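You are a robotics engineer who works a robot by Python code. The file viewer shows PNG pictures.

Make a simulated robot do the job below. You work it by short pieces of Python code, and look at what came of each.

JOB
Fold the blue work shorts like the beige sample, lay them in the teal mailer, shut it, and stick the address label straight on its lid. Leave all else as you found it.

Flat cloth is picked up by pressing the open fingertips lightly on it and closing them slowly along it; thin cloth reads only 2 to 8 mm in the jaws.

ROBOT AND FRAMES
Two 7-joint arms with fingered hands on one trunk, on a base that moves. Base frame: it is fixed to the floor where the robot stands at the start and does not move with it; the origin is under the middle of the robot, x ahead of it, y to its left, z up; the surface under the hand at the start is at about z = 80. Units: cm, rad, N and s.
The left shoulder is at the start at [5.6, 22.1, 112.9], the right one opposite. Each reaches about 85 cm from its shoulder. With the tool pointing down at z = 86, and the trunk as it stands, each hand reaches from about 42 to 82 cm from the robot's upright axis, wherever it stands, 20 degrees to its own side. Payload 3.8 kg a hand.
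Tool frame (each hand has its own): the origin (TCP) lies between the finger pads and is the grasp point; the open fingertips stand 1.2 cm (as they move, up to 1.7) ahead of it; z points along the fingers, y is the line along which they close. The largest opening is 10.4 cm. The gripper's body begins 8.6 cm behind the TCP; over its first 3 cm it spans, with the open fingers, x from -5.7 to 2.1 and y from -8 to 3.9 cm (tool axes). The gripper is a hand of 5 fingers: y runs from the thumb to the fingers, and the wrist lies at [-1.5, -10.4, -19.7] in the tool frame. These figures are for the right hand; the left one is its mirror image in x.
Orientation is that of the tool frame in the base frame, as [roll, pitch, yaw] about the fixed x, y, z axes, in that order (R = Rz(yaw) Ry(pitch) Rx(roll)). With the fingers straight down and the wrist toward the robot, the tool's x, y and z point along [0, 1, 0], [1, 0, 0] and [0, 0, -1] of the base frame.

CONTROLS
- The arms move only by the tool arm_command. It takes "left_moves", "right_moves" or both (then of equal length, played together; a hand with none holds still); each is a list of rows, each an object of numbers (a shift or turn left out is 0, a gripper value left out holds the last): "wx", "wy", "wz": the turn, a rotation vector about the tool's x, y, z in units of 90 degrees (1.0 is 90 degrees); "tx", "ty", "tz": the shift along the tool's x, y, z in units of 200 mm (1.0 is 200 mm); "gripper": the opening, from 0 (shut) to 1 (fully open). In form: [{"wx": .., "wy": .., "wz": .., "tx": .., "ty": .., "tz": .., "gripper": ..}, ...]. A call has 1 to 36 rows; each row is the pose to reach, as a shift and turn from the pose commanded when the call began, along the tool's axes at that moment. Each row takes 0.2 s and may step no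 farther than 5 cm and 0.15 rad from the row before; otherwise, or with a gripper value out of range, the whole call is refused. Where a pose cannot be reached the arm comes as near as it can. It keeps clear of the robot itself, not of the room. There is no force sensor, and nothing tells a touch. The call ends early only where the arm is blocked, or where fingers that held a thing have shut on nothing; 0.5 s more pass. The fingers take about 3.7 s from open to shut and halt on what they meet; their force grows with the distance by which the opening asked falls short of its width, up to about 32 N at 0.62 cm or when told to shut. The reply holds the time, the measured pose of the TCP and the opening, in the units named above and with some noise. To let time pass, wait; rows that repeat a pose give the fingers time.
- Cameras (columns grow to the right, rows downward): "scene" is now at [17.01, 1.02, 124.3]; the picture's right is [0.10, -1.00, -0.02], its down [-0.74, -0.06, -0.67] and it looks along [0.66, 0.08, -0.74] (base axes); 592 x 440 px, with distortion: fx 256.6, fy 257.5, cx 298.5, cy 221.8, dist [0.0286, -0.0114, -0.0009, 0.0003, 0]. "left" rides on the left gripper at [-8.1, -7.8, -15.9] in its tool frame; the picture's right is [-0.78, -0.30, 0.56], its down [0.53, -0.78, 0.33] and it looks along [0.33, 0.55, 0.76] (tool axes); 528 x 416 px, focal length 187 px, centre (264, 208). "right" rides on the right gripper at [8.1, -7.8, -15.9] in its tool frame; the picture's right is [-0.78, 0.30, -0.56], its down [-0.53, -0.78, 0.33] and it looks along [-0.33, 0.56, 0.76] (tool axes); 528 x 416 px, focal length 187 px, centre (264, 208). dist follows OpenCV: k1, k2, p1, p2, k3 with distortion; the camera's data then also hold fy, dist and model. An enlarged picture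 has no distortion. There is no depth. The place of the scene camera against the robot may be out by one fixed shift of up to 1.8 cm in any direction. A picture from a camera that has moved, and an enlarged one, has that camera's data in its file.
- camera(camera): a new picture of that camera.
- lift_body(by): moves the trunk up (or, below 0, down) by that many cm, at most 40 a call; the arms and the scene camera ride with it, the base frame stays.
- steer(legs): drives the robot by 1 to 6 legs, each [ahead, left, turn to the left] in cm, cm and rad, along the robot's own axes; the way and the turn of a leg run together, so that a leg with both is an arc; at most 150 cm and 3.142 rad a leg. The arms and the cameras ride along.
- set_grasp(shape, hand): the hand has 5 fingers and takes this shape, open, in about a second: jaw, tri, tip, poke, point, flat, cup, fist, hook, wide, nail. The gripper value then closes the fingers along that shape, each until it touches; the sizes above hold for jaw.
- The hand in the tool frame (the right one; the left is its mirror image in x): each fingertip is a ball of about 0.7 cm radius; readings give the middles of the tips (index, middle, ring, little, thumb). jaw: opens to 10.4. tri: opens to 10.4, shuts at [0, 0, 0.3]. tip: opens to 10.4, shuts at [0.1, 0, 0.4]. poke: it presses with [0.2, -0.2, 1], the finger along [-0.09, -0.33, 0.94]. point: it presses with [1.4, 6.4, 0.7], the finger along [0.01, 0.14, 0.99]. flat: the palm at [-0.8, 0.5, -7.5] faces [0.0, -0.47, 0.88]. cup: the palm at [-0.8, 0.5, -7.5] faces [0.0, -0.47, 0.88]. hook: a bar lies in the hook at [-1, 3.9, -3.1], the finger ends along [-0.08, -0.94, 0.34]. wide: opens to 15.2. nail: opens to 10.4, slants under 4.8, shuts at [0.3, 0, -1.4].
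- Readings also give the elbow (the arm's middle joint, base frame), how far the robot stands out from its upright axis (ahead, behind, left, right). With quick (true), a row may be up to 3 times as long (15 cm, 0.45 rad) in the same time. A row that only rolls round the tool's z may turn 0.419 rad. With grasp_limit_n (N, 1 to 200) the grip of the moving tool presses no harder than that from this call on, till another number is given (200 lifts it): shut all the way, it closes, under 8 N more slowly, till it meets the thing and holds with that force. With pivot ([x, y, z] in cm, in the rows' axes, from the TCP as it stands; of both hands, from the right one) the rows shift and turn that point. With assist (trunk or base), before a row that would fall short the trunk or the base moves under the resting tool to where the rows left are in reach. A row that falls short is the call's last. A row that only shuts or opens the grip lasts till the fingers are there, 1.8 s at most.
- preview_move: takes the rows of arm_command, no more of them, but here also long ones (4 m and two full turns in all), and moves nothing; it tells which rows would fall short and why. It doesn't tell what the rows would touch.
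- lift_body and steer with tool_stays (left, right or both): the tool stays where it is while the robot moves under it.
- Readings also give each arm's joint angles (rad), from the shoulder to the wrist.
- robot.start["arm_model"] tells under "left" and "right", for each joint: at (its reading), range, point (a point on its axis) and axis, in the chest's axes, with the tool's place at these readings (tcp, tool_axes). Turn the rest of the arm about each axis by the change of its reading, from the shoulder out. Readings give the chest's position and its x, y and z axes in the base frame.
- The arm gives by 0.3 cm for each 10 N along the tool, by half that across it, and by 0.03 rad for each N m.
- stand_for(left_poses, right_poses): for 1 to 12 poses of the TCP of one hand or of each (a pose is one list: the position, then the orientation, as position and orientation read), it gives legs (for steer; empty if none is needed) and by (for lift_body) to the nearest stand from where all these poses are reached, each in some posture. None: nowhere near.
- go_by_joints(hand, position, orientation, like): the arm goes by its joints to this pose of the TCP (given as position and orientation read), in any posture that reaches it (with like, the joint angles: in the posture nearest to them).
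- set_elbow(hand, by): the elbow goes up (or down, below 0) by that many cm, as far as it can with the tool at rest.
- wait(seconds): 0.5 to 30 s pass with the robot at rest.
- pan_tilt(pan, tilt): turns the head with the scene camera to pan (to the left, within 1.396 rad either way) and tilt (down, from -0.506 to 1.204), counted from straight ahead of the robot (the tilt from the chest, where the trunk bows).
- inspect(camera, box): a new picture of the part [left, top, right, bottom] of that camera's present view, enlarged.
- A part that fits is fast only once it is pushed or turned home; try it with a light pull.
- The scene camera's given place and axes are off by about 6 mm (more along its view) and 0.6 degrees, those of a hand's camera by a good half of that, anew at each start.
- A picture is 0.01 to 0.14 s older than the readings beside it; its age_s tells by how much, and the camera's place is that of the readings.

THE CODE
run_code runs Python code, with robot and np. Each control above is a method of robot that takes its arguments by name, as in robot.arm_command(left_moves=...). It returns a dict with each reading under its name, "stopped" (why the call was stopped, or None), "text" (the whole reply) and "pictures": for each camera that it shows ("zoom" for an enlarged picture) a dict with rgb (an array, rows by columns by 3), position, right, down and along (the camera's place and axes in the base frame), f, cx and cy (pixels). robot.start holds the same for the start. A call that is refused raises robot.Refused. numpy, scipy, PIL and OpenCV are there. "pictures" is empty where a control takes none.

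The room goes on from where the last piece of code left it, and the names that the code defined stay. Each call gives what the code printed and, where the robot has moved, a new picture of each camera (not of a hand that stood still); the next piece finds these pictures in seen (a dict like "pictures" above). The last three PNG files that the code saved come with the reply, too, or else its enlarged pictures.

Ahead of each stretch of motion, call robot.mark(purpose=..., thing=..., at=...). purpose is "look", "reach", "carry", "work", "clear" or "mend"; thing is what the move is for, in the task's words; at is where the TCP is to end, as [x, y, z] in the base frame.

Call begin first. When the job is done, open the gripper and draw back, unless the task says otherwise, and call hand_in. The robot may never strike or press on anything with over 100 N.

Request:
begin()

```text
The code runs in /workdir/runs/start0.
time: 0.0
left_position: [39.56, 28.17, 102.73]
left_orientation: [3.138, 0.004, 1.569]
left_gripper_width: 10.37
left_shape: jaw
left_fingertips: [[-0.65, 5.8, 0.28], [1.15, 5.93, 0.39], [2.9, 6.03, 0.07], [4.35, 5.71, -1.81], [0.02, -5.85, 0.23]]
left_joint angles: [0.506, 0.937, 0.209, 2.463, 1.061, -1.934, 0.632]
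left_elbow: [14.0, 45.99, 98.09]
right_position: [58.66, -11.54, 101.49]
right_orientation: [-3.142, -0.002, 1.563]
right_gripper_width: 10.37
right_shape: jaw
right_fingertips: [[0.54, 5.76, 0.28], [-1.18, 5.88, 0.42], [-2.82, 5.95, -0.03], [-4.29, 5.73, -1.84], [0.04, -5.88, 0.17]]
right_joint angles: [1.745, 0.717, -1.351, 1.752, -2.072, 1.452, -2.122]
right_elbow: [29.51, -39.1, 113.88]
trunk travel left (down, up): [-20.9, 24.8]
robot x, y, heading: [0.35, -0.07, 0.002]
stands out: [66.0, 32.0, 54.0, 46.0]
chest position: [1.69, 0.02, 113.5]
chest axes: [[0.987, 0.0, -0.161], [0.0, 1.0, 0.0], [0.161, 0.0, 0.987]]
head pan, tilt: [0.098, 0.679]
at 0 s; pictures: scene, right, left
```

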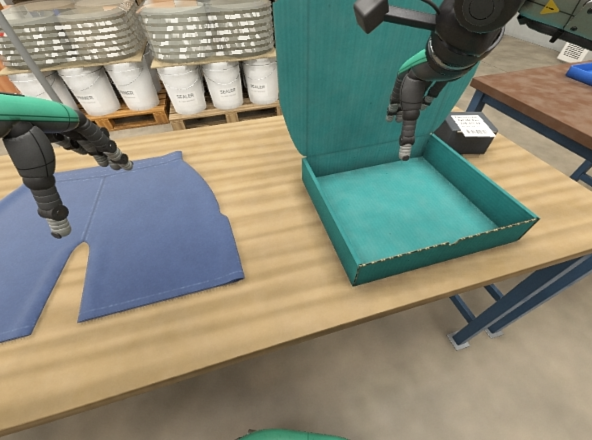

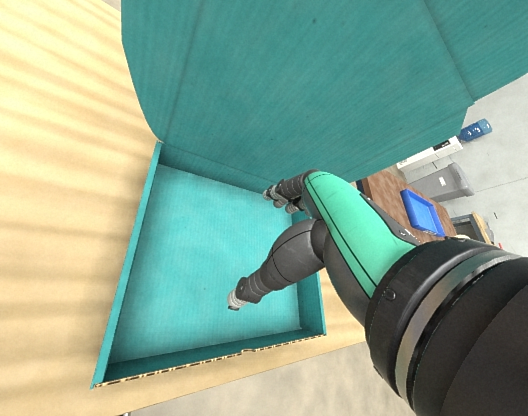

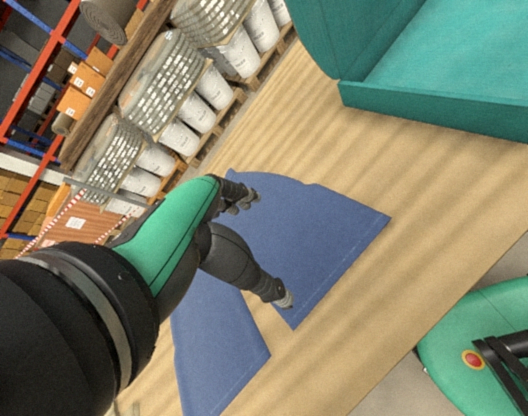

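```python
import numpy as np, cv2
from PIL import Image
print(robot.start.keys())
print(robot.start['arm_model'])
for k,v in robot.start['pictures'].items():
    print(k,{a:b for a,b in v.items() if a!='rgb'})
P={}
P['s0']=robot.start['pictures']['scene']
robot.mark(purpose="look", thing="beige sample", at=[39.56,28.17,102.73])
r=robot.pan_tilt(pan=0.85,tilt=0.65)
print(r['text'])
print(r['pictures'].keys())
```

```text
dict_keys(['stopped', 'text', 'time', 'left_position', 'left_orientation', 'left_gripper_width', 'left_shape', 'left_fingertips', 'left_joint angles', 'left_elbow', 'right_position', 'right_orientation', 'right_gripper_width', 'right_shape', 'right_fingertips', 'right_joint angles', 'right_elbow', 'trunk travel left (down, up)', 'robot x, y, heading', 'stands out', 'chest position', 'chest axes', 'head pan, tilt', 'pictures', 'arm_model'])
{'left': {'at': [0.50615, 0.93759, 0.20944, 2.46318, 1.06151, -1.93295, 0.63216], 'range': [[-1.15192, 2.96706], [-0.40143, 2.56563], [-2.56563, 2.56563], [0.03491, 2.51327], [-2.86234, 2.86234], [-2.00713, 2.00713], [-3.00197, 3.00197]], 'point': [[3.97, 15.2, 0.02], [3.97, 22.1, 0.02], [6.48, 29.17, -4.51], [14.64, 46.01, -13.25], [19.71, 42.01, -4.46], [25.56, 29.73, 13.21], [29.54, 29.72, 9.42]], 'axis': [[0.0, -1.0, 0.0], [0.8745, 0.0, 0.485], [-0.2869, -0.8062, 0.5174], [0.5642, -0.5787, -0.5888], [-0.2624, 0.5505, -0.7925], [-0.4084, -0.8075, -0.4257], [-0.7246, 0.0032, 0.6892]], 'slides': [False, False, False, False, False, False, False], 'tcp': [39.09, 28.16, -4.53], 'tool_axes': [[0.0015, 1.0, -0.003], [0.9865, -0.001, 0.1639], [0.1639, -0.0032, -0.9865]]}, 'right': {'at': [1.74463, 0.71663, -1.35054, 1.75231, -2.07118, 1.45299, -2.1218], 'range': [[-1.15192, 2.96706], [-0.40143, 2.56563], [-2.56563, 2.56563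], [0.03491, 2.51327], [-2.86234, 2.86234], [-2.00713, 2.00713], [-3.00197, 3.00197]], 'point': [[3.97, -15.21, 0.02], [3.97, -22.12, 0.02], [10.47, -27.87, 1.16], [27.41, -39.12, 4.8], [34.61, -31.8, 8.47], [44.64, -13.02, 15.1], [48.61, -13.03, 11.3]], 'axis': [[0.0, -1.0, 0.0], [0.1732, 0.0, -0.9849], [0.7426, -0.6569, 0.1305], [-0.3103, -0.1647, 0.9363], [0.4498, 0.8422, 0.2973], [-0.586, 0.5295, -0.6134], [0.7222, -0.002, -0.6916]], 'slides': [False, False, False, False, False, False, False], 'tcp': [58.12, -11.54, -2.69], 'tool_axes': [[0.0063, 1.0, 0.0037], [0.987, -0.0068, 0.1606], [0.1606, 0.0026, -0.987]]}}
scene {'position': array([ 17.01,   1.02, 124.3 ]), 'right': array([ 0.0956, -0.9953, -0.0155]), 'down': array([-0.742 , -0.0608, -0.6676]), 'along': array([ 0.6635,  0.0753, -0.7444]), 'f': 256.6, 'cx': 298.5, 'cy': 221.8, 'fy': 257.5, 'dist': array([ 0.0286, -0.0114, -0.0009,  0.0003,  0.    ]), 'model': 'radial', 'age_s': 0.131}
right {'position': array([ 50.92,  -3.34, 117.46]), 'right': array([ 0.2919, -0.7785,  0.5556]), 'down': array([-0.7799, -0.5301, -0.3329]), 'along': array([ 0.5536, -0.3361, -0.7619]), 'f': 186.9, 'cx': 264.0, 'cy': 208.0, 'age_s': 0.11}
left {'position': array([ 31.67,  20.09, 118.53]), 'right': array([-0.2943, -0.7787, -0.5541]), 'down': array([-0.7759,  0.5331, -0.3371]), 'along': array([ 0.558 ,  0.3307, -0.7611]), 'f': 186.9, 'cx': 264.0, 'cy': 208.0, 'age_s': 0.12}
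time: 1.5
left_position: [39.56, 28.17, 102.73]
left_orientation: [3.138, 0.004, 1.569]
left_gripper_width: 10.37
left_shape: jaw
left_fingertips: [[-0.65, 5.8, 0.28], [1.15, 5.93, 0.39], [2.9, 6.03, 0.07], [4.35, 5.71, -1.81], [0.02, -5.85, 0.23]]
left_joint angles: [0.506, 0.937, 0.209, 2.463, 1.061, -1.934, 0.632]
left_elbow: [14.0, 45.99, 98.09]
right_position: [58.66, -11.54, 101.49]
right_orientation: [-3.142, -0.002, 1.563]
right_gripper_width: 10.37
right_shape: jaw
right_fingertips: [[0.54, 5.76, 0.28], [-1.18, 5.88, 0.42], [-2.82, 5.95, -0.03], [-4.29, 5.73, -1.84], [0.04, -5.88, 0.17]]
right_joint angles: [1.745, 0.717, -1.351, 1.752, -2.072, 1.452, -2.122]
right_elbow: [29.51, -39.1, 113.88]
trunk travel left (down, up): [-20.9, 24.8]
robot x, y, heading: [0.35, -0.07, 0.002]
stands out: [66.0, 32.0, 54.0, 46.0]
chest position: [1.69, 0.01, 113.5]
chest axes: [[0.987, 0.0, -0.1609], [0.0, 1.0, 0.0], [0.1609, 0.0, 0.987]]
head pan, tilt: [0.85, 0.649]
dict_keys([])
at 2 s; pictures: scene
```

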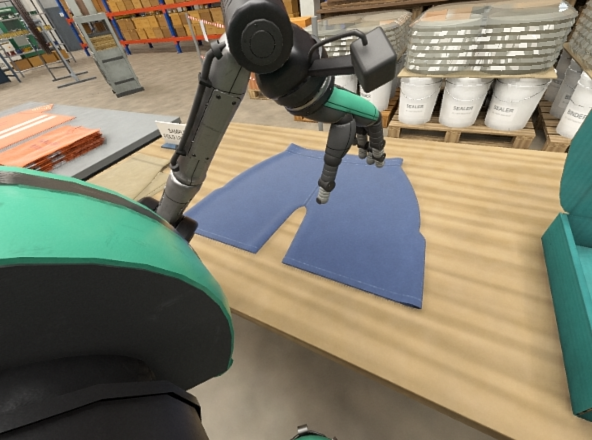

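```python
P['s1']=seen['scene']
print({a:b for a,b in P['s1'].items() if a!='rgb'})
r=robot.inspect(camera='scene',box=[80,100,240,230])
P['z1']=r['pictures']['zoom']
print({a:b for a,b in P['z1'].items() if a!='rgb'}, P['z1']['rgb'].shape)
r=robot.inspect(camera='scene',box=[170,120,450,330])
P['z2']=r['pictures']['zoom']
```

```text
{'position': array([ 13.7 ,   7.95, 125.14]), 'right': array([ 0.7411, -0.6604, -0.1208]), 'down': array([-0.5225, -0.4544, -0.7215]), 'along': array([ 0.4216,  0.5978, -0.6818]), 'f': 256.6, 'cx': 298.5, 'cy': 221.8, 'fy': 257.5, 'dist': array([ 0.0286, -0.0114, -0.0009,  0.0003,  0.    ]), 'model': 'radial', 'age_s': 0.126}
{'position': array([ 13.7 ,   7.95, 125.14]), 'right': array([ 0.7411, -0.6604, -0.1208]), 'down': array([-0.5225, -0.4544, -0.7215]), 'along': array([ 0.4216,  0.5978, -0.6818]), 'f': 886.1, 'cx': 768.3, 'cy': 415.5, 'age_s': 0.126} (444, 592, 3)
at 2 s; pictures: 004_zoom.png, 005_zoom.png
```

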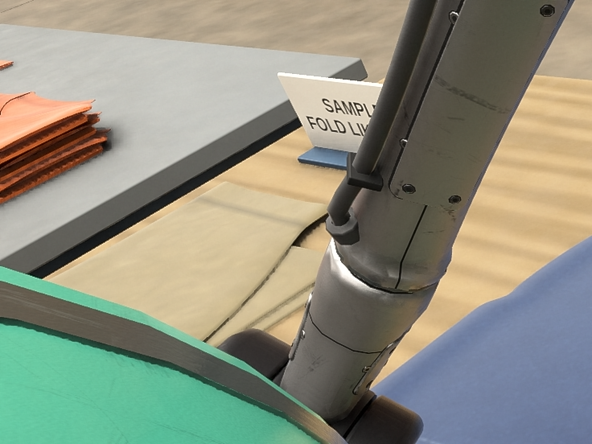

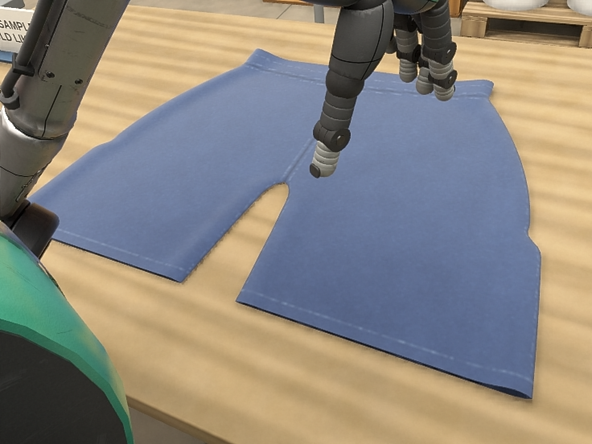

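```python
from scipy.spatial.transform import Rotation as Rot
def ray(p,u,v):
    fx=p['f']; fy=p.get('fy',fx)
    if 'dist' in p and p['dist'] is not None:
        K=np.array([[fx,0,p['cx']],[0,fy,p['cy']],[0,0,1.]])
        x,y=cv2.undistortPoints(np.array([[[u,v]]],float),K,np.array(p['dist'],float))[0,0]
    else:
        x,y=(u-p['cx'])/fx,(v-p['cy'])/fy
    d=x*np.array(p['right'])+y*np.array(p['down'])+np.array(p['along'])
    return np.array(p['position'],float),d/np.linalg.norm(d)
def onz(p,u,v,z=80):
    o,d=ray(p,u,v); return o+d*(z-o[2])/d[2]
def proj(p,X):
    X=np.asarray(X,float); d=X-np.array(p['position'])
    z=d@np.array(p['along']); x=d@np.array(p['right'])/z; y=d@np.array(p['down'])/z
    fx=p['f']; fy=p.get('fy',fx)
    if 'dist' in p and p['dist'] is not None:
        k1,k2,p1,p2,k3=p['dist']; r2=x*x+y*y
        rad=1+k1*r2+k2*r2*r2+k3*r2**3
        x,y=x*rad+2*p1*x*y+p2*(r2+2*x*x), y*rad+p1*(r2+2*y*y)+2*p2*x*y
        bad=(r2>3.5)
        x=np.where(bad,1e3,x)
    u=np.where(z>0,fx*x+p['cx'],-1e4); v=fy*y+p['cy']
    return np.stack([u,v],-1)
def tri(obs):
    A=np.zeros((3,3)); b=np.zeros(3); rs=[]
    for p,u,v in obs:
        o,d=ray(p,u,v); M=np.eye(3)-np.outer(d,d); A+=M; b+=M@o; rs.append((o,M))
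    X=np.linalg.solve(A,b)
    return X,[round(float(np.linalg.norm(M@(X-o))),2) for o,M in rs]
def ortho(ps,xr,yr,z=80,s=8,name=None,grid=10):
    if isinstance(ps,dict): ps=[ps]
    xs=np.arange(xr[1],xr[0],-1/s); ys=np.arange(yr[1],yr[0],-1/s)
    Y,X=np.meshgrid(ys,xs); G=np.stack([X,Y,np.full_like(X,z)],-1)
    img=np.zeros(X.shape+(3,),np.uint8)
    for p in ps:
        uv=proj(p,G).astype(np.float32)
        h,w=p['rgb'].shape[:2]
        im=cv2.remap(np.ascontiguousarray(p['rgb']),uv[...,0],uv[...,1],cv2.INTER_CUBIC)
        m=(uv[...,0]>=0)&(uv[...,0]<=w-1)&(uv[...,1]>=0)&(uv[...,1]<=h-1)
        img[m]=im[m]
    if grid:
        ov=img.copy()
        for x in range(int(np.ceil(xr[0]/grid))*grid,int(xr[1])+1,grid):
            r=int(round((xr[1]-x)*s)); cv2.line(ov,(0,r),(img.shape[1],r),(255,255,255),1); cv2.putText(img,str(x),(2,r-2),0,0.4,(255,0,0),1);cv2.putText(ov,str(x),(2,r-2),0,0.4,(255,0,0),1)
        for y in range(int(np.ceil(yr[0]/grid))*grid,int(yr[1])+1,grid):
            c=int(round((yr[1]-y)*s)); cv2.line(ov,(c,0),(c,img.shape[0]),(255,255,255),1); cv2.putText(img,str(y),(c+2,12),0,0.4,(255,0,0),1);cv2.putText(ov,str(y),(c+2,12),0,0.4,(255,0,0),1)
        img=cv2.addWeighted(img,0.65,ov,0.35,0)
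    if name: Image.fromarray(img).save(name)
    return img
P['l0']=robot.start['pictures']['left']; P['r0']=robot.start['pictures']['right']
ortho([P['s1'],P['s0']],(10,120),(-70,130),s=5,name='o1.png')
ortho([P['s1']],(10,120),(-20,130),s=6,name='o2.png')
print(tri([(P['s0'],244,278),(P['s1'],422,308),(P['l0'],391,217)]))
print(tri([(P['s0'],78,321),(P['s1'],282,263),(P['l0'],294,330)]))
print(tri([(P['s0'],181,151),(P['s1'],403,158),(P['l0'],229,168)]))
```

```text
(array([42.01729132, 14.43061765, 79.22330505]), [0.69, 0.32, 0.59])
(array([31.13238012, 41.40039139, 78.76738461]), [0.82, 0.35, 0.96])
(array([80.32902787, 42.75534964, 81.76465966]), [0.21, 0.11, 0.18])
at 2 s; pictures: o1.png, o2.png
```

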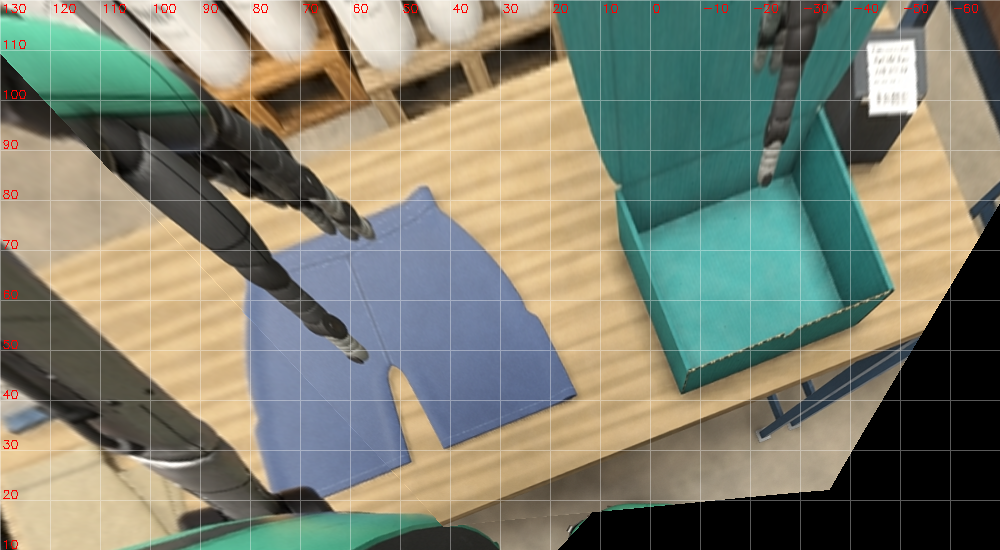

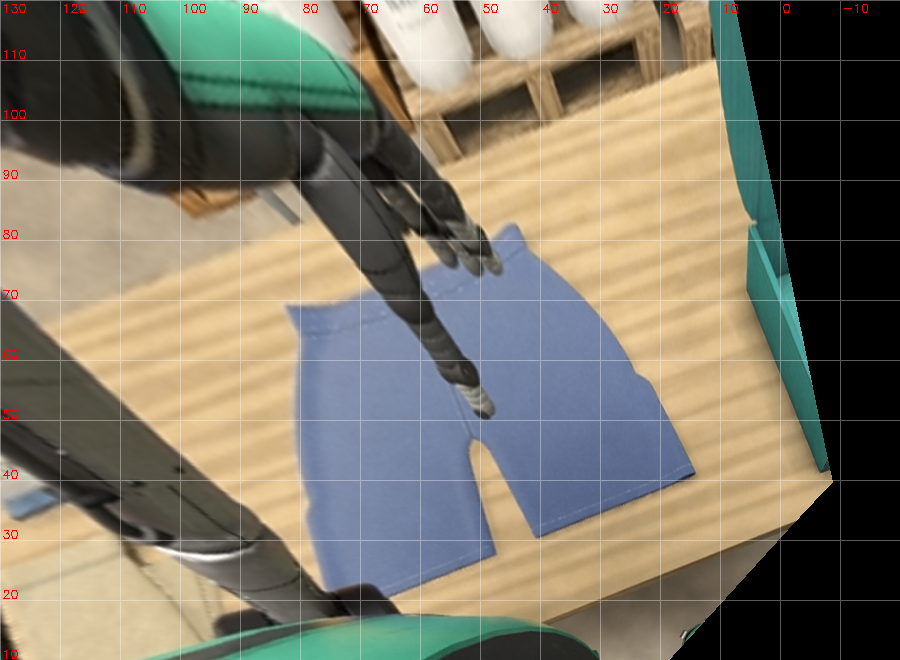

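```python
robot.mark(purpose="look", thing="teal mailer and address label", at=[58.66,-11.54,101.49])
r=robot.pan_tilt(pan=-0.3,tilt=0.35)
P['s2']=robot.camera(camera='scene')['pictures']['scene']
P['z3']=robot.inspect(camera='scene',box=[300,140,420,230])['pictures']['zoom']
P['z4']=robot.inspect(camera='scene',box=[150,200,450,425])['pictures']['zoom']
P['z5']=robot.inspect(camera='scene',box=[100,0,450,260])['pictures']['zoom']
```

```text
at 3 s; pictures: scene, 008_zoom.png, 009_zoom.png, 010_zoom.png
```

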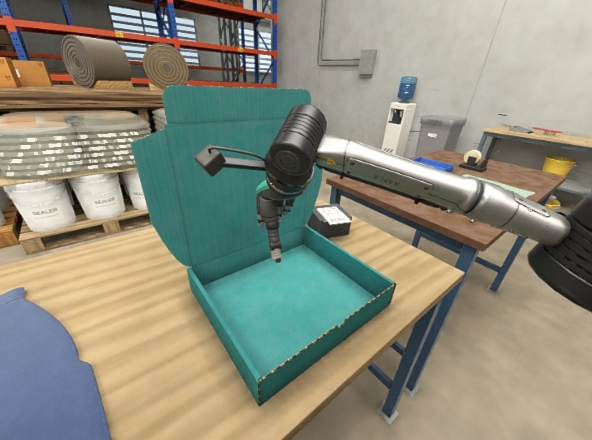

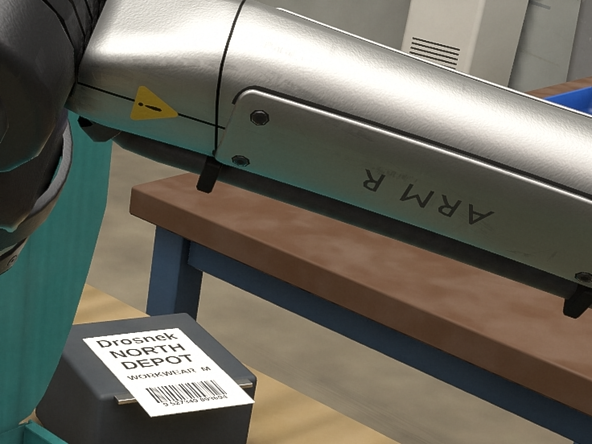

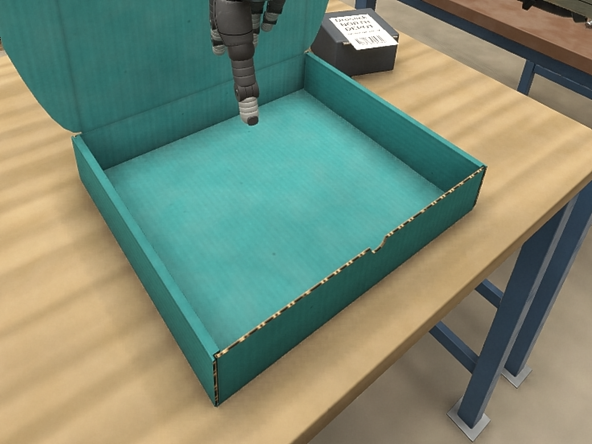

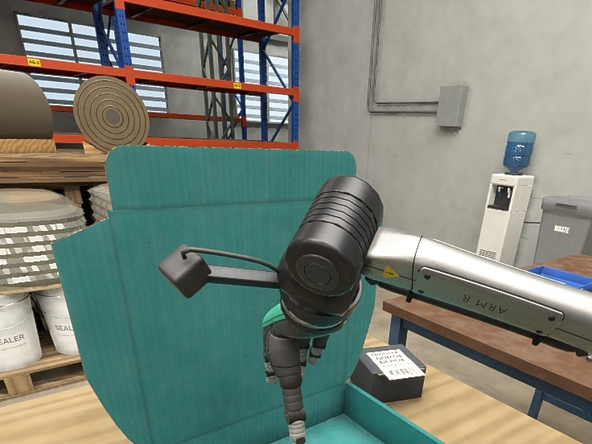

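```python
P['z6']=robot.inspect(camera='scene',box=[120,70,240,170])['pictures']['zoom']
P['z7']=robot.inspect(camera='scene',box=[290,185,380,255])['pictures']['zoom']
P['z8']=robot.inspect(camera='scene',box=[130,180,270,310])['pictures']['zoom']
```

```text
at 3 s; pictures: 012_zoom.png, 013_zoom.png, 014_zoom.png
```

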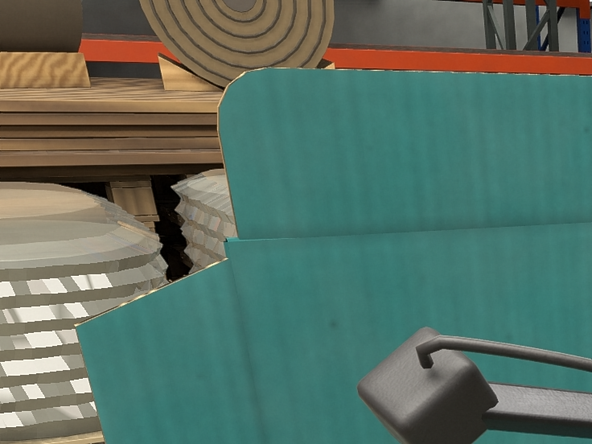

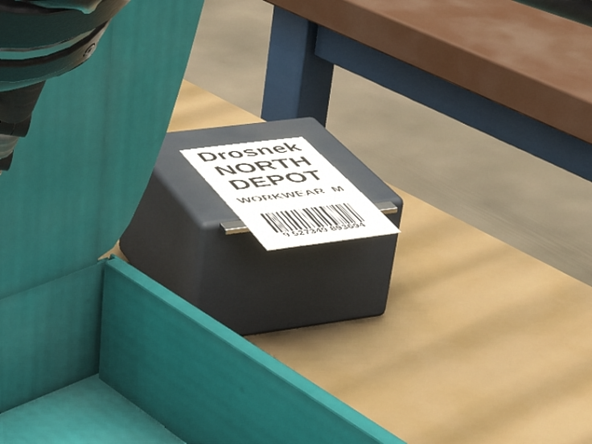

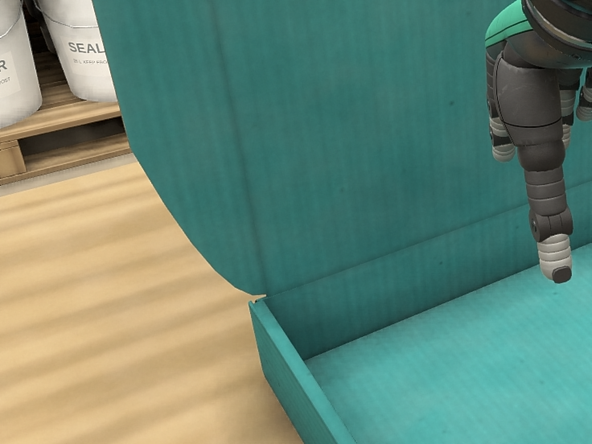

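```python
P['z9']=robot.inspect(camera='scene',box=[220,330,320,410])['pictures']['zoom']
P['z10']=robot.inspect(camera='right',box=[100,0,528,260])['pictures']['zoom']
P['z11']=robot.inspect(camera='left',box=[280,0,528,160])['pictures']['zoom']
```

```text
at 3 s; pictures: 015_zoom.png, 016_zoom.png, 017_zoom.png
```

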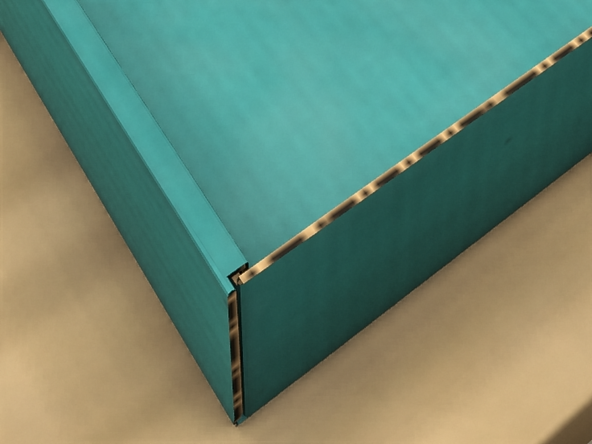

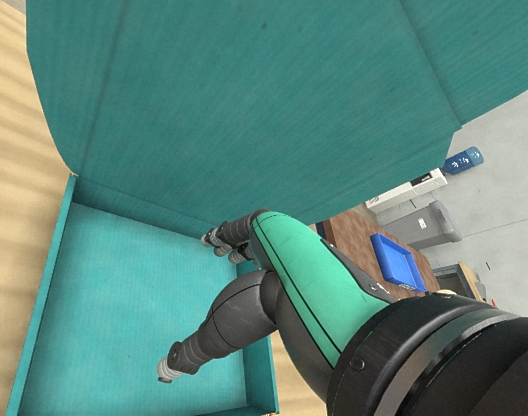

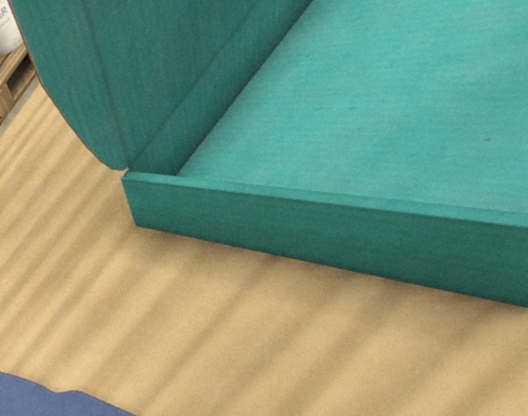

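```python
TH=0.377
A_=np.array([np.cos(TH),np.sin(TH),0]); L_=np.array([-np.sin(TH),np.cos(TH),0]); Z_=np.array([0,0,1.])
RT=np.stack([A_,L_,Z_],1)
def toT(X): return np.round(np.asarray(X)@RT,2)
def frT(X): return RT@np.asarray(X,float)
def show(n,obs):
    X,e=tri(obs); print(n,np.round(X,2),toT(X),e); return X
show('BL top',[(P['z8'],249,302),(P['z11'],121,178),(P['z10'],70,177)])
show('BL bot',[(P['z8'],263,371),(P['z11'],137,226)])
show('FL top',[(P['z9'],232,291),(P['r0'],91,387),(P['s0'],355,268)])
show('FR top',[(P['z4'],487,167),(P['r0'],326,335),(P['s0'],539,219)])
show('BL floor',[(P['z8'],304,360),(P['z10'],71,202)])
show('notch',[(P['z4'],378,250),(P['r0'],249,352),(P['s0'],449,245)])
show('lid TR',[(P['z5'],372,203),(P['z10'],462,127)])
for n,p,u,v in [('FL bot',P['z9'],236,426),('FR bot',P['z4'],473,208),('disp FL',P['z7'],245,335),('disp FR',P['z7'],384,314)]:
    print(n,toT(onz(p,u,v,80)))
for u,v in [(0,432),(300,335),(590,250)]:
    print(toT(onz(P['s0'],u,v,80)))
for u,v in [(281,438),(380,345),(463,274),(400,243)]:
    print(toT(onz(P['s2'],u,v,80)))
```

```text
BL top [71.96  6.2  86.77] [ 69.19 -20.72  86.77] [0.11, 0.15, 0.26]
BL bot [71.72  6.29 80.45] [ 69.   -20.56  80.45] [0.12, 0.12]
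FL top [41.71 -5.91 85.72] [ 36.61 -20.85  85.72] [0.23, 0.12, 0.15]
FR top [ 55.74 -41.58  85.73] [ 36.52 -59.18  85.73] [0.09, 0.37, 0.37]
BL floor [70.88  4.04 82.12] [ 67.39 -22.34  82.12] [0.84, 0.84]
notch [ 48.75 -23.87  84.92] [ 36.54 -40.14  84.92] [0.09, 0.3, 0.22]
lid TR [ 91.64 -32.16 118.33] [ 73.36 -63.64 118.33] [0.87, 0.87]
FL bot [ 36.14 -20.7   80.  ]
FR bot [ 36.21 -57.85  80.  ]
disp FL [ 67.26 -66.45  80.  ]
disp FR [ 64.38 -74.57  80.  ]
[29.73 33.43 80.  ]
[30.34 -8.94 80.  ]
[ 29.88 -70.2   80.  ]
[ 30.51 -21.14  80.  ]
[ 30.9  -46.63  80.  ]
[ 30.42 -86.    80.  ]
[ 50.52 -85.24  80.  ]
at 3 s; pictures: none, as the robot has not moved
```

```python
P['z12']=robot.inspect(camera='left',box=[380,250,528,416])['pictures']['zoom']
for u,v in [(416,350),(440,315),(480,288),(527,276),(430,385),(472,360)]:
    print([np.round(onz(P['l0'],u,v,z)[:2],1) for z in (20,30,40)])
for u,v in [(236,439),(260,430),(300,431),(345,439)]:
    print([np.round(onz(P['s0'],u,v,z)[:2],1) for z in (20,30,40)])
def ori(R): return list(Rot.from_matrix(R).as_euler('xyz'))
def Rdown(yaw):
    # yaw: heading of the tool's y axis (thumb->fingers) in the base frame
    y=np.array([np.cos(yaw),np.sin(yaw),0]); z=np.array([0,0,-1.]); x=np.cross(y,z)
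    return np.stack([x,y,z],1)
print(ori(Rdown(0)))
r=robot.stand_for(left_poses=[list(frT([91,14,81]))+ori(Rdown(TH)),list(frT([91,50,81]))+ori(Rdown(TH))],right_poses=[list(frT([47,2,81]))+ori(Rdown(TH)),list(frT([47,58,81]))+ori(Rdown(TH))])
print(r['text'])
```

```text
[array([13.5, 27. ]), array([15.3, 26.3]), array([17.2, 25.6])]
[array([20.8, 13.6]), array([21.9, 14.2]), array([23. , 14.9])]
[array([24.4, -1.6]), array([25.1,  0.6]), array([25.9,  2.8])]
[array([ 23.5, -13.7]), array([ 24.3, -10.3]), array([25.1, -6.9])]
[array([ 4.2, 29.1]), array([ 7. , 28.2]), array([ 9.8, 27.3])]
[array([ 7.8, 14. ]), array([10.2, 14.6]), array([12.6, 15.2])]
[array([18.8, 22.3]), array([18.6, 20.2]), array([18.5, 18.2])]
[array([21.6, 15.3]), array([21.2, 13.9]), array([20.7, 12.5])]
[array([22.6,  2.7]), array([22. ,  2.6]), array([21.5,  2.4])]
[array([ 22. , -11.2]), array([ 21.5, -10.1]), array([21.1, -8.9])]
[np.float64(3.141592653589793), np.float64(0.0), np.float64(1.5707963267948966)]
legs: None
by: None
at 3 s; pictures: scene, 018_zoom.png
```

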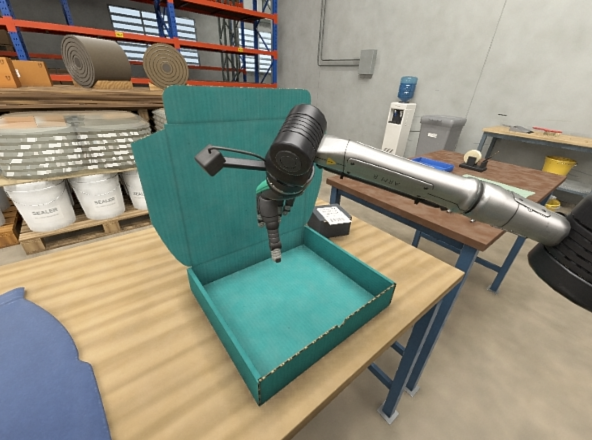

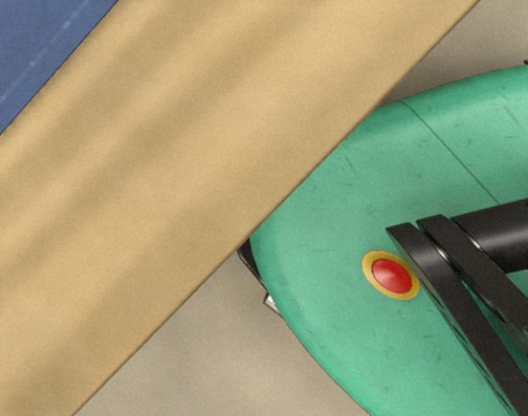

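```python
S={k:v for k,v in robot.start.items()}
def upd(r):
    for k,v in r.items():
        if k not in('pictures','text','arm_model'): S[k]=v
    return r
def leg_to(a,l,head):
    x,y,h=S['robot x, y, heading']
    T=frT([a,l,0])[:2]-np.array([x,y]); dh=head-h
    c,s=np.cos(h),np.sin(h); d=np.array([c*T[0]+s*T[1],-s*T[0]+c*T[1]])
    if abs(dh)>1e-4:
        V=np.array([[np.sin(dh),-(1-np.cos(dh))],[1-np.cos(dh),np.sin(dh)]])/dh
        d=np.linalg.solve(V,d)
    return [float(d[0]),float(d[1]),float(dh)]
lg=leg_to(3,34,TH); print(lg)
robot.mark(purpose="reach", thing="blue work shorts", at=[float(v) for v in frT([42.5,62,102.7])])
r=upd(robot.steer(legs=[lg])); print(r['text'])
robot.mark(purpose="look", thing="beige sample", at=S['left_position'])
r=upd(robot.pan_tilt(pan=0.7,tilt=0.55))
x,y,h=S['robot x, y, heading']; print(toT([x,y,0]),h)
```

```text
[-3.7427324456169875, 34.29859354035635, 0.375]
time: 6.2
left_position: [16.89, 73.37, 102.71]
left_orientation: [3.14, 0.004, 1.939]
left_gripper_width: 10.37
left_shape: jaw
left_fingertips: [[-0.65, 5.8, 0.28], [1.15, 5.93, 0.39], [2.9, 6.03, 0.07], [4.35, 5.71, -1.81], [0.02, -5.85, 0.23]]
left_joint angles: [0.506, 0.937, 0.208, 2.463, 1.061, -1.934, 0.632]
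left_elbow: [-13.4, 80.68, 98.09]
right_position: [49.02, 43.22, 101.5]
right_orientation: [3.142, -0.002, 1.934]
right_gripper_width: 10.37
right_shape: jaw
right_fingertips: [[0.54, 5.76, 0.28], [-1.18, 5.88, 0.42], [-2.82, 5.95, -0.03], [-4.29, 5.73, -1.84], [0.04, -5.88, 0.17]]
right_joint angles: [1.745, 0.717, -1.351, 1.751, -2.07, 1.452, -2.122]
right_elbow: [31.79, 6.89, 113.92]
trunk travel left (down, up): [-20.9, 24.8]
robot x, y, heading: [-9.73, 33.15, 0.367]
stands out: [66.0, 36.0, 54.0, 46.0]
chest position: [-8.3, 33.43, 113.51]
chest axes: [[0.9204, 0.3562, -0.1609], [-0.361, 0.9326, -0.0008], [0.1498, 0.0588, 0.987]]
head pan, tilt: [-0.298, 0.353]
[ 3.16 34.37  0.  ] 0.365
at 8 s; pictures: scene, right, left
```

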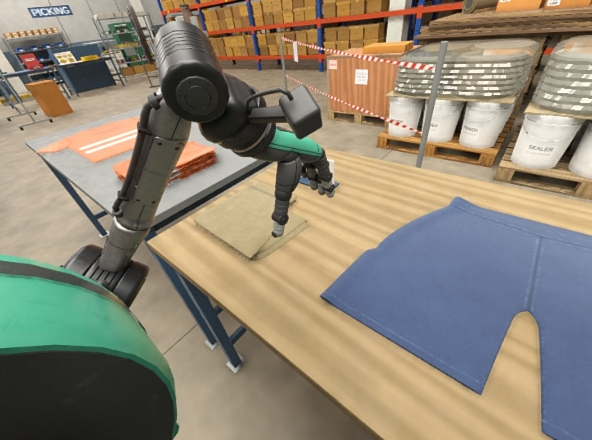

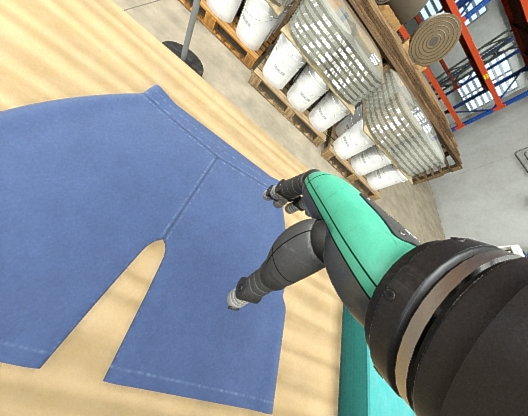

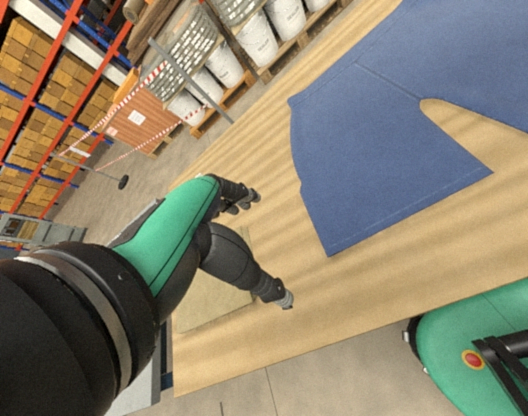

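```python
P['s3']=seen['scene'];P['r3']=seen['right'];P['l3']=seen['left']
P['z13']=robot.inspect(camera='scene',box=[185,155,335,275])['pictures']['zoom']
P['z14']=robot.inspect(camera='scene',box=[225,200,325,275])['pictures']['zoom']
P['z15']=robot.inspect(camera='left',box=[160,210,310,340])['pictures']['zoom']
```

```text
at 8 s; pictures: 024_zoom.png, 025_zoom.png, 026_zoom.png
```

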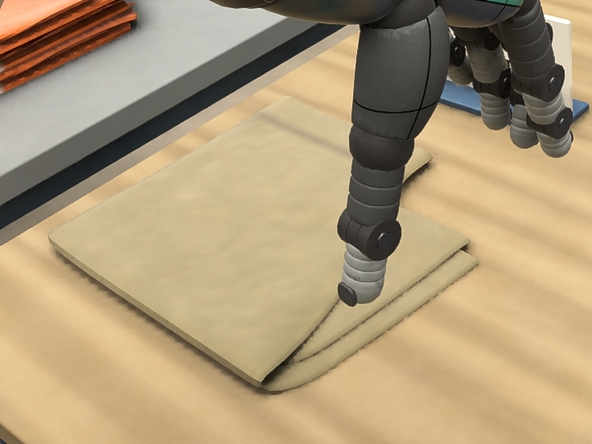

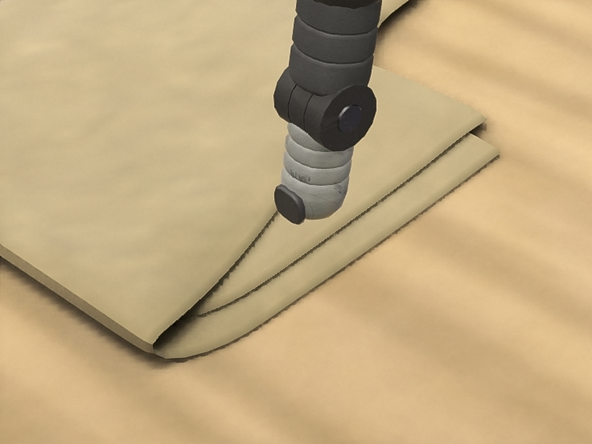

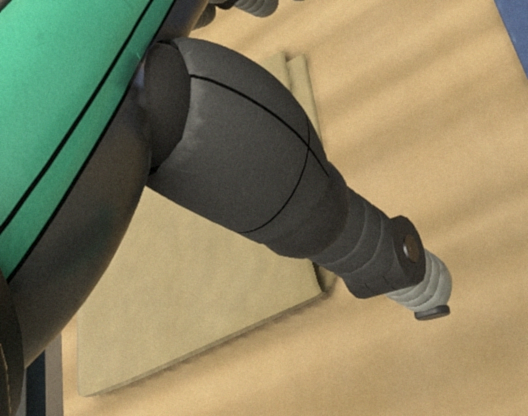

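```python
def orthoT(ps,ar,lr,z=80,s=8,name=None,grid=10):
    if isinstance(ps,dict): ps=[ps]
    qs=[]
    for p in ps:
        q=dict(p)
        for k in('position','right','down','along'): q[k]=np.asarray(p[k])@RT
        qs.append(q)
    return ortho(qs,ar,lr,z,s,name,grid)
a=orthoT(P['z13'],(35,85),(70,125),z=81.5,s=11)
b=orthoT(P['z1'],(35,85),(70,125),z=81.5,s=11)
Image.fromarray(np.hstack([a,b])).save('o1.png')
orthoT([P['r3'],P['s3']],(28,105),(-15,125),z=80.4,s=8,name='o2.png')
orthoT([P['r3']],(28,105),(-15,75),z=80.4,s=10,name='o3.png')
```

```text
at 8 s; pictures: o1.png, o2.png, o3.png
```

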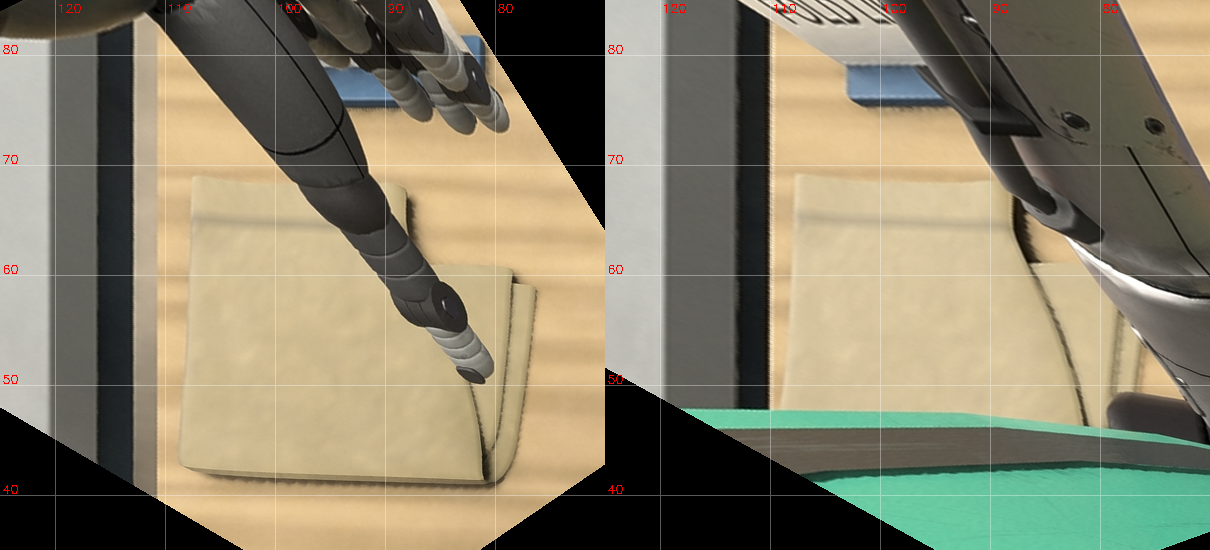

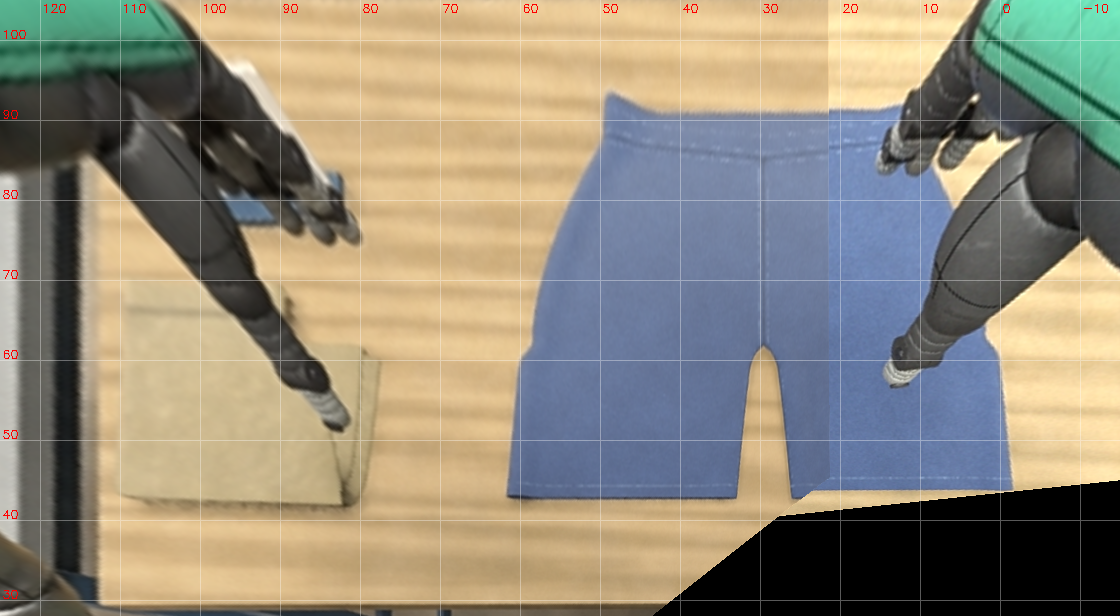

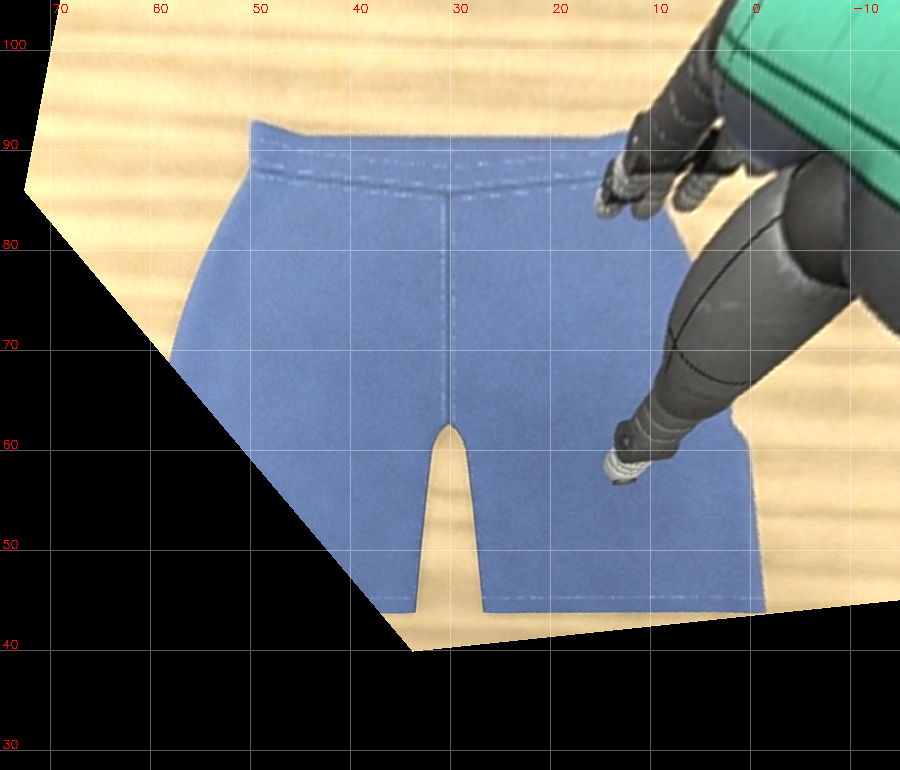

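```python
AM=robot.start['arm_model']
class Arm:
    def __init__(s,h):
        m=AM[h]; s.at=np.array(m['at']); s.rng=np.array(m['range']); s.pt=np.array(m['point']); s.ax=np.array(m['axis']); s.ax/=np.linalg.norm(s.ax,axis=1)[:,None]
        s.tcp=np.array(m['tcp']); U,_,Vt=np.linalg.svd(np.array(m['tool_axes']).T); s.R0=U@Vt
        s.K=[np.array([[0,-a[2],a[1]],[a[2],0,-a[0]],[-a[1],a[0],0]]) for a in s.ax]
    def fk(s,q):
        R=np.eye(3); t=np.zeros(3); pts=[];axs=[]
        for i in range(7):
            pts.append(R@s.pt[i]+t); axs.append(R@s.ax[i])
            d=q[i]-s.at[i]; K=s.K[i]; Ri=np.eye(3)+np.sin(d)*K+(1-np.cos(d))*K@K
            t=t+R@(s.pt[i]-Ri@s.pt[i]); R=R@Ri
        return R@s.tcp+t,R@s.R0,np.array(pts),np.array(axs)
    def ik(s,p,R,q0,it=60,mg=0.03):
        q=np.array(q0,float)
        lo=s.rng[:,0]+mg; hi=s.rng[:,1]-mg
        for k in range(it):
            pp,RR,pts,axs=s.fk(q)
            e=np.r_[(p-pp)/30,Rot.from_matrix(R@RR.T).as_rotvec()]
            if np.linalg.norm(e)<5e-4: break
            J=np.vstack([np.cross(axs,pp-pts).T/30,axs.T]); w=np.ones(7)
            for _ in range(3):
                Jw=J*w; dq=w*(Jw.T@np.linalg.solve(Jw@Jw.T+0.002*np.eye(6),e))
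                bad=((q>=hi-1e-6)&(dq>0))|((q<=lo+1e-6)&(dq<0))
                if not bad.any(): break
                w[bad]=0
            n=np.abs(dq).max()
            if n>0.3: dq*=0.3/n
            q=np.clip(q+dq,lo,hi)
        pp,RR,pts,axs=s.fk(q)
        return q,float(np.linalg.norm(p-pp)),float(np.linalg.norm(Rot.from_matrix(R@RR.T).as_rotvec())),pts
ARM={h:Arm(h) for h in('left','right')}
def chest_now(): return np.array(S['chest position']),np.array(S['chest axes']).T
for h in ARM:
    c,C=chest_now(); p,R,pts,axs=ARM[h].fk(S[h+'_joint angles'])
    print(h,c+C@p,S[h+'_position'],np.round(pts@C.T+c,1)[[1,3,5]])
def RdT(yaw): return Rdown(yaw+TH)
for a in (80,88,95,100,105,110):
    r=robot.stand_for(left_poses=[list(frT([a,50,81]))+ori(RdT(0))]); print(a,r['text'].replace('\n',' | '))
```

```text
left [ 16.93048515  73.22263577 102.74327095] [16.93, 73.27, 102.74] [[-12.6  55.4 112.9]
 [-13.3  80.7  98.1]
 [  6.6  70.9 122.4]]
right [ 49.06499358  43.12716901 101.54556126] [49.07, 43.14, 101.49] [[  3.4  14.1 112.9]
 [ 31.8   6.9 113.9]
 [ 39.8  38.  121.3]]
80 legs: [[7.5, 0.0, 0.0]] | by: -10.0
88 legs: [[15.0, 0.0, 0.0]] | by: -10.0
95 legs: [[15.0, 0.0, 0.0], [0.0, 0.0, -0.524]] | by: -10.0
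100 legs: [[15.0, 0.0, 0.0], [0.0, 0.0, -0.524]] | by: -10.0
105 legs: [[15.0, 0.0, 0.0], [0.0, 0.0, -0.524]] | by: -10.0
110 legs: [[112.5, 0.0, 0.0]] | by: -20.0
at 8 s; pictures: scene
```

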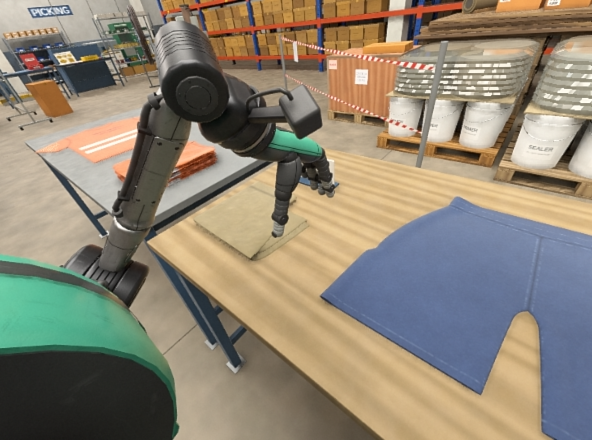

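```python
x,y,h=S['robot x, y, heading']
def Rz(t): return Rot.from_euler('z',t).as_matrix()
def Rx(t): return Rot.from_euler('x',t).as_matrix()
def Ry(t): return Rot.from_euler('y',t).as_matrix()
CH0=np.array([1.4,0,113.5]); CP0=0.161
def chestT(a,l,phi,dz=0,dx=0,pitch=None):
    return np.array([a,l,0])+Rz(phi)@(CH0+np.array([dx,0,dz])), Rz(phi)@Ry(CP0 if pitch is None else pitch)
def ikT(h,st,p,R,q0,it=60):
    c,C=chestT(*st)
    q,ep,er,pts=ARM[h].ik(C.T@(np.array(p,float)-c),C.T@R,q0,it)
    return q,ep,er,pts@C.T+c
def segd(p0,p1,q0,q1):
    t=np.linspace(0,1,12)[:,None]; A=p0+(p1-p0)*t; B=q0+(q1-q0)*t
    return np.linalg.norm(A[:,None]-B[None],axis=2).min()
def caps(h,pts,p,R):
    sx=1 if h=='right' else -1
    cam=p+R@np.array([8.1*sx,-7.8,-15.9]); palm=p+R@np.array([-1.5*sx,-2,-9])
    return [(pts[1],pts[3],6),(pts[3],pts[5],4.5),(pts[5],palm,5),(palm,p,4),(cam,cam,3)]
def clear(c1,c2): return min(segd(a,b,c,d)-r-s for a,b,r in c1 for c,d,s in c2)
D=np.radians
qL0=np.array(S['left_joint angles']); qR0=np.array(S['right_joint angles'])
def tryst(st,pl,Rl,pr,Rr):
    ql,e1,e2,ptl=ikT('left',st,pl,Rl,[1.2,0.7,0.3,1.2,1.0,-1.2,0.6])
    qr,e3,e4,ptr=ikT('right',st,pr,Rr,qR0)
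    cl=clear(caps('left',ptl,np.array(pl,float),Rl),caps('right',ptr,np.array(pr,float),Rr))
    return round(e1+30*e2,1),round(e3+30*e4,1),round(cl,1),np.round(ql,2),np.round(qr,2)
for phi in (-15,-25,-35,-45):
  for l0 in (15,25,35,45):
    st=(14,l0,D(phi))
    o=tryst(st,[88,13,81.5],Rdown(D(-75)),[47,1.5,81.5],Rdown(D(80)))
    o2=tryst(st,[88,47,83],Rx(D(-35))@Rdown(D(-90)),[47,58,83],Rx(D(-35))@Rdown(D(90)))
    print(phi,l0,o[:3],o2[:3],o[3],o[4])
```

```text
-15 15 (2.4, 6.6, np.float64(24.3)) (13.4, 35.0, np.float64(-2.2)) [ 1.35  0.17 -0.46  0.41  1.05 -1.23 -1.14] [ 2.26  0.54 -2.54  2.26 -1.9   0.15 -2.97]
-15 25 (5.4, 14.5, np.float64(28.0)) (9.6, 24.7, np.float64(-5.1)) [ 1.36  0.03 -0.57  0.41  1.03 -1.13 -0.99] [ 2.19  0.8  -2.54  2.31 -2.11  0.33 -2.97]
-15 35 (10.3, 23.6, np.float64(28.3)) (7.4, 14.6, np.float64(-5.6)) [ 1.37 -0.12 -0.67  0.36  0.99 -1.03 -0.85] [ 2.1   1.11 -2.54  2.34 -2.4   0.43 -2.97]
-15 45 (16.8, 19.8, np.float64(28.3)) (5.7, 13.4, np.float64(-2.0)) [ 1.35 -0.24 -0.79  0.36  0.94 -0.94 -0.69] [ 1.37  0.55 -2.54  0.06 -2.83 -1.87 -2.21]
-25 15 (0.0, 3.8, np.float64(24.0)) (11.3, 39.6, np.float64(0.8)) [ 1.18  0.4  -0.31  0.68  1.02 -1.32 -1.05] [ 2.31  0.19 -2.54  2.01 -2.83 -0.27 -1.91]
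-25 25 (0.6, 14.2, np.float64(27.7)) (7.1, 46.8, np.float64(-2.0)) [ 1.45  0.15 -0.39  0.19  0.99 -1.12 -1.12] [ 2.22  0.53 -2.54  2.21 -2.06  0.15 -2.97]
-25 35 (5.4, 22.2, np.float64(28.3)) (3.9, 20.8, np.float64(-2.1)) [ 1.38  0.06 -0.57  0.36  1.   -1.06 -0.88] [ 2.13  0.83 -2.54  2.23 -2.33  0.26 -2.97]
-25 45 (11.1, 18.3, np.float64(28.3)) (2.4, 12.0, np.float64(-2.6)) [ 1.35 -0.03 -0.71  0.45  0.98 -0.95 -0.69] [ 1.42  0.36 -2.54  0.06 -2.83 -1.82 -2.18]
-35 15 (0.0, 0.0, np.float64(24.1)) (13.4, 68.1, np.float64(4.1)) [ 0.9   0.63 -0.12  1.    1.07 -1.38 -0.95] [ 2.3  -0.02 -2.52  1.82 -2.81 -0.46 -1.92]
-35 25 (0.0, 9.7, np.float64(28.3)) (5.5, 35.2, np.float64(-2.2)) [ 1.09  0.47 -0.27  0.81  0.99 -1.28 -0.87] [ 2.24  0.2  -2.54  1.83 -2.83 -0.47 -2.07]
-35 35 (0.6, 17.5, np.float64(28.3)) (1.8, 25.6, np.float64(-1.3)) [ 1.44  0.2  -0.38  0.21  0.95 -1.06 -0.99] [ 2.02  0.41 -2.54  1.53 -2.83 -0.71 -2.28]
-35 45 (6.3, 16.7, np.float64(28.3)) (0.0, 17.8, np.float64(-1.4)) [ 1.48  0.05 -0.56  0.13  1.01 -0.93 -0.86] [ 1.46  0.18 -2.54  0.06 -2.83 -1.78 -2.16]
-45 15 (0.0, 0.0, np.float64(23.2)) (11.5, 48.2, np.float64(7.8)) [ 0.58  0.79  0.17  1.19  1.14 -1.41 -0.9 ] [ 2.33 -0.29 -2.53  1.66 -2.61 -0.61 -2.05]
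-45 25 (0.0, 4.8, np.float64(28.3)) (5.1, 39.1, np.float64(2.1)) [ 0.81  0.68 -0.06  1.08  1.04 -1.33 -0.79] [ 2.26 -0.04 -2.54  1.65 -2.83 -0.65 -2.03]
-45 35 (0.0, 13.6, np.float64(28.3)) (0.5, 30.3, np.float64(-0.3)) [ 1.08  0.51 -0.25  0.8   0.94 -1.22 -0.76] [ 2.1   0.16 -2.54  1.47 -2.83 -0.78 -2.19]
-45 45 (2.3, 15.2, np.float64(28.3)) (0.0, 22.6, np.float64(-2.9)) [ 1.51  0.23 -0.43  0.06  0.98 -0.96 -0.93] [ 1.49  0.01 -2.54  0.06 -2.83 -1.74 -2.15]
at 8 s; pictures: none, as the robot has not moved
```

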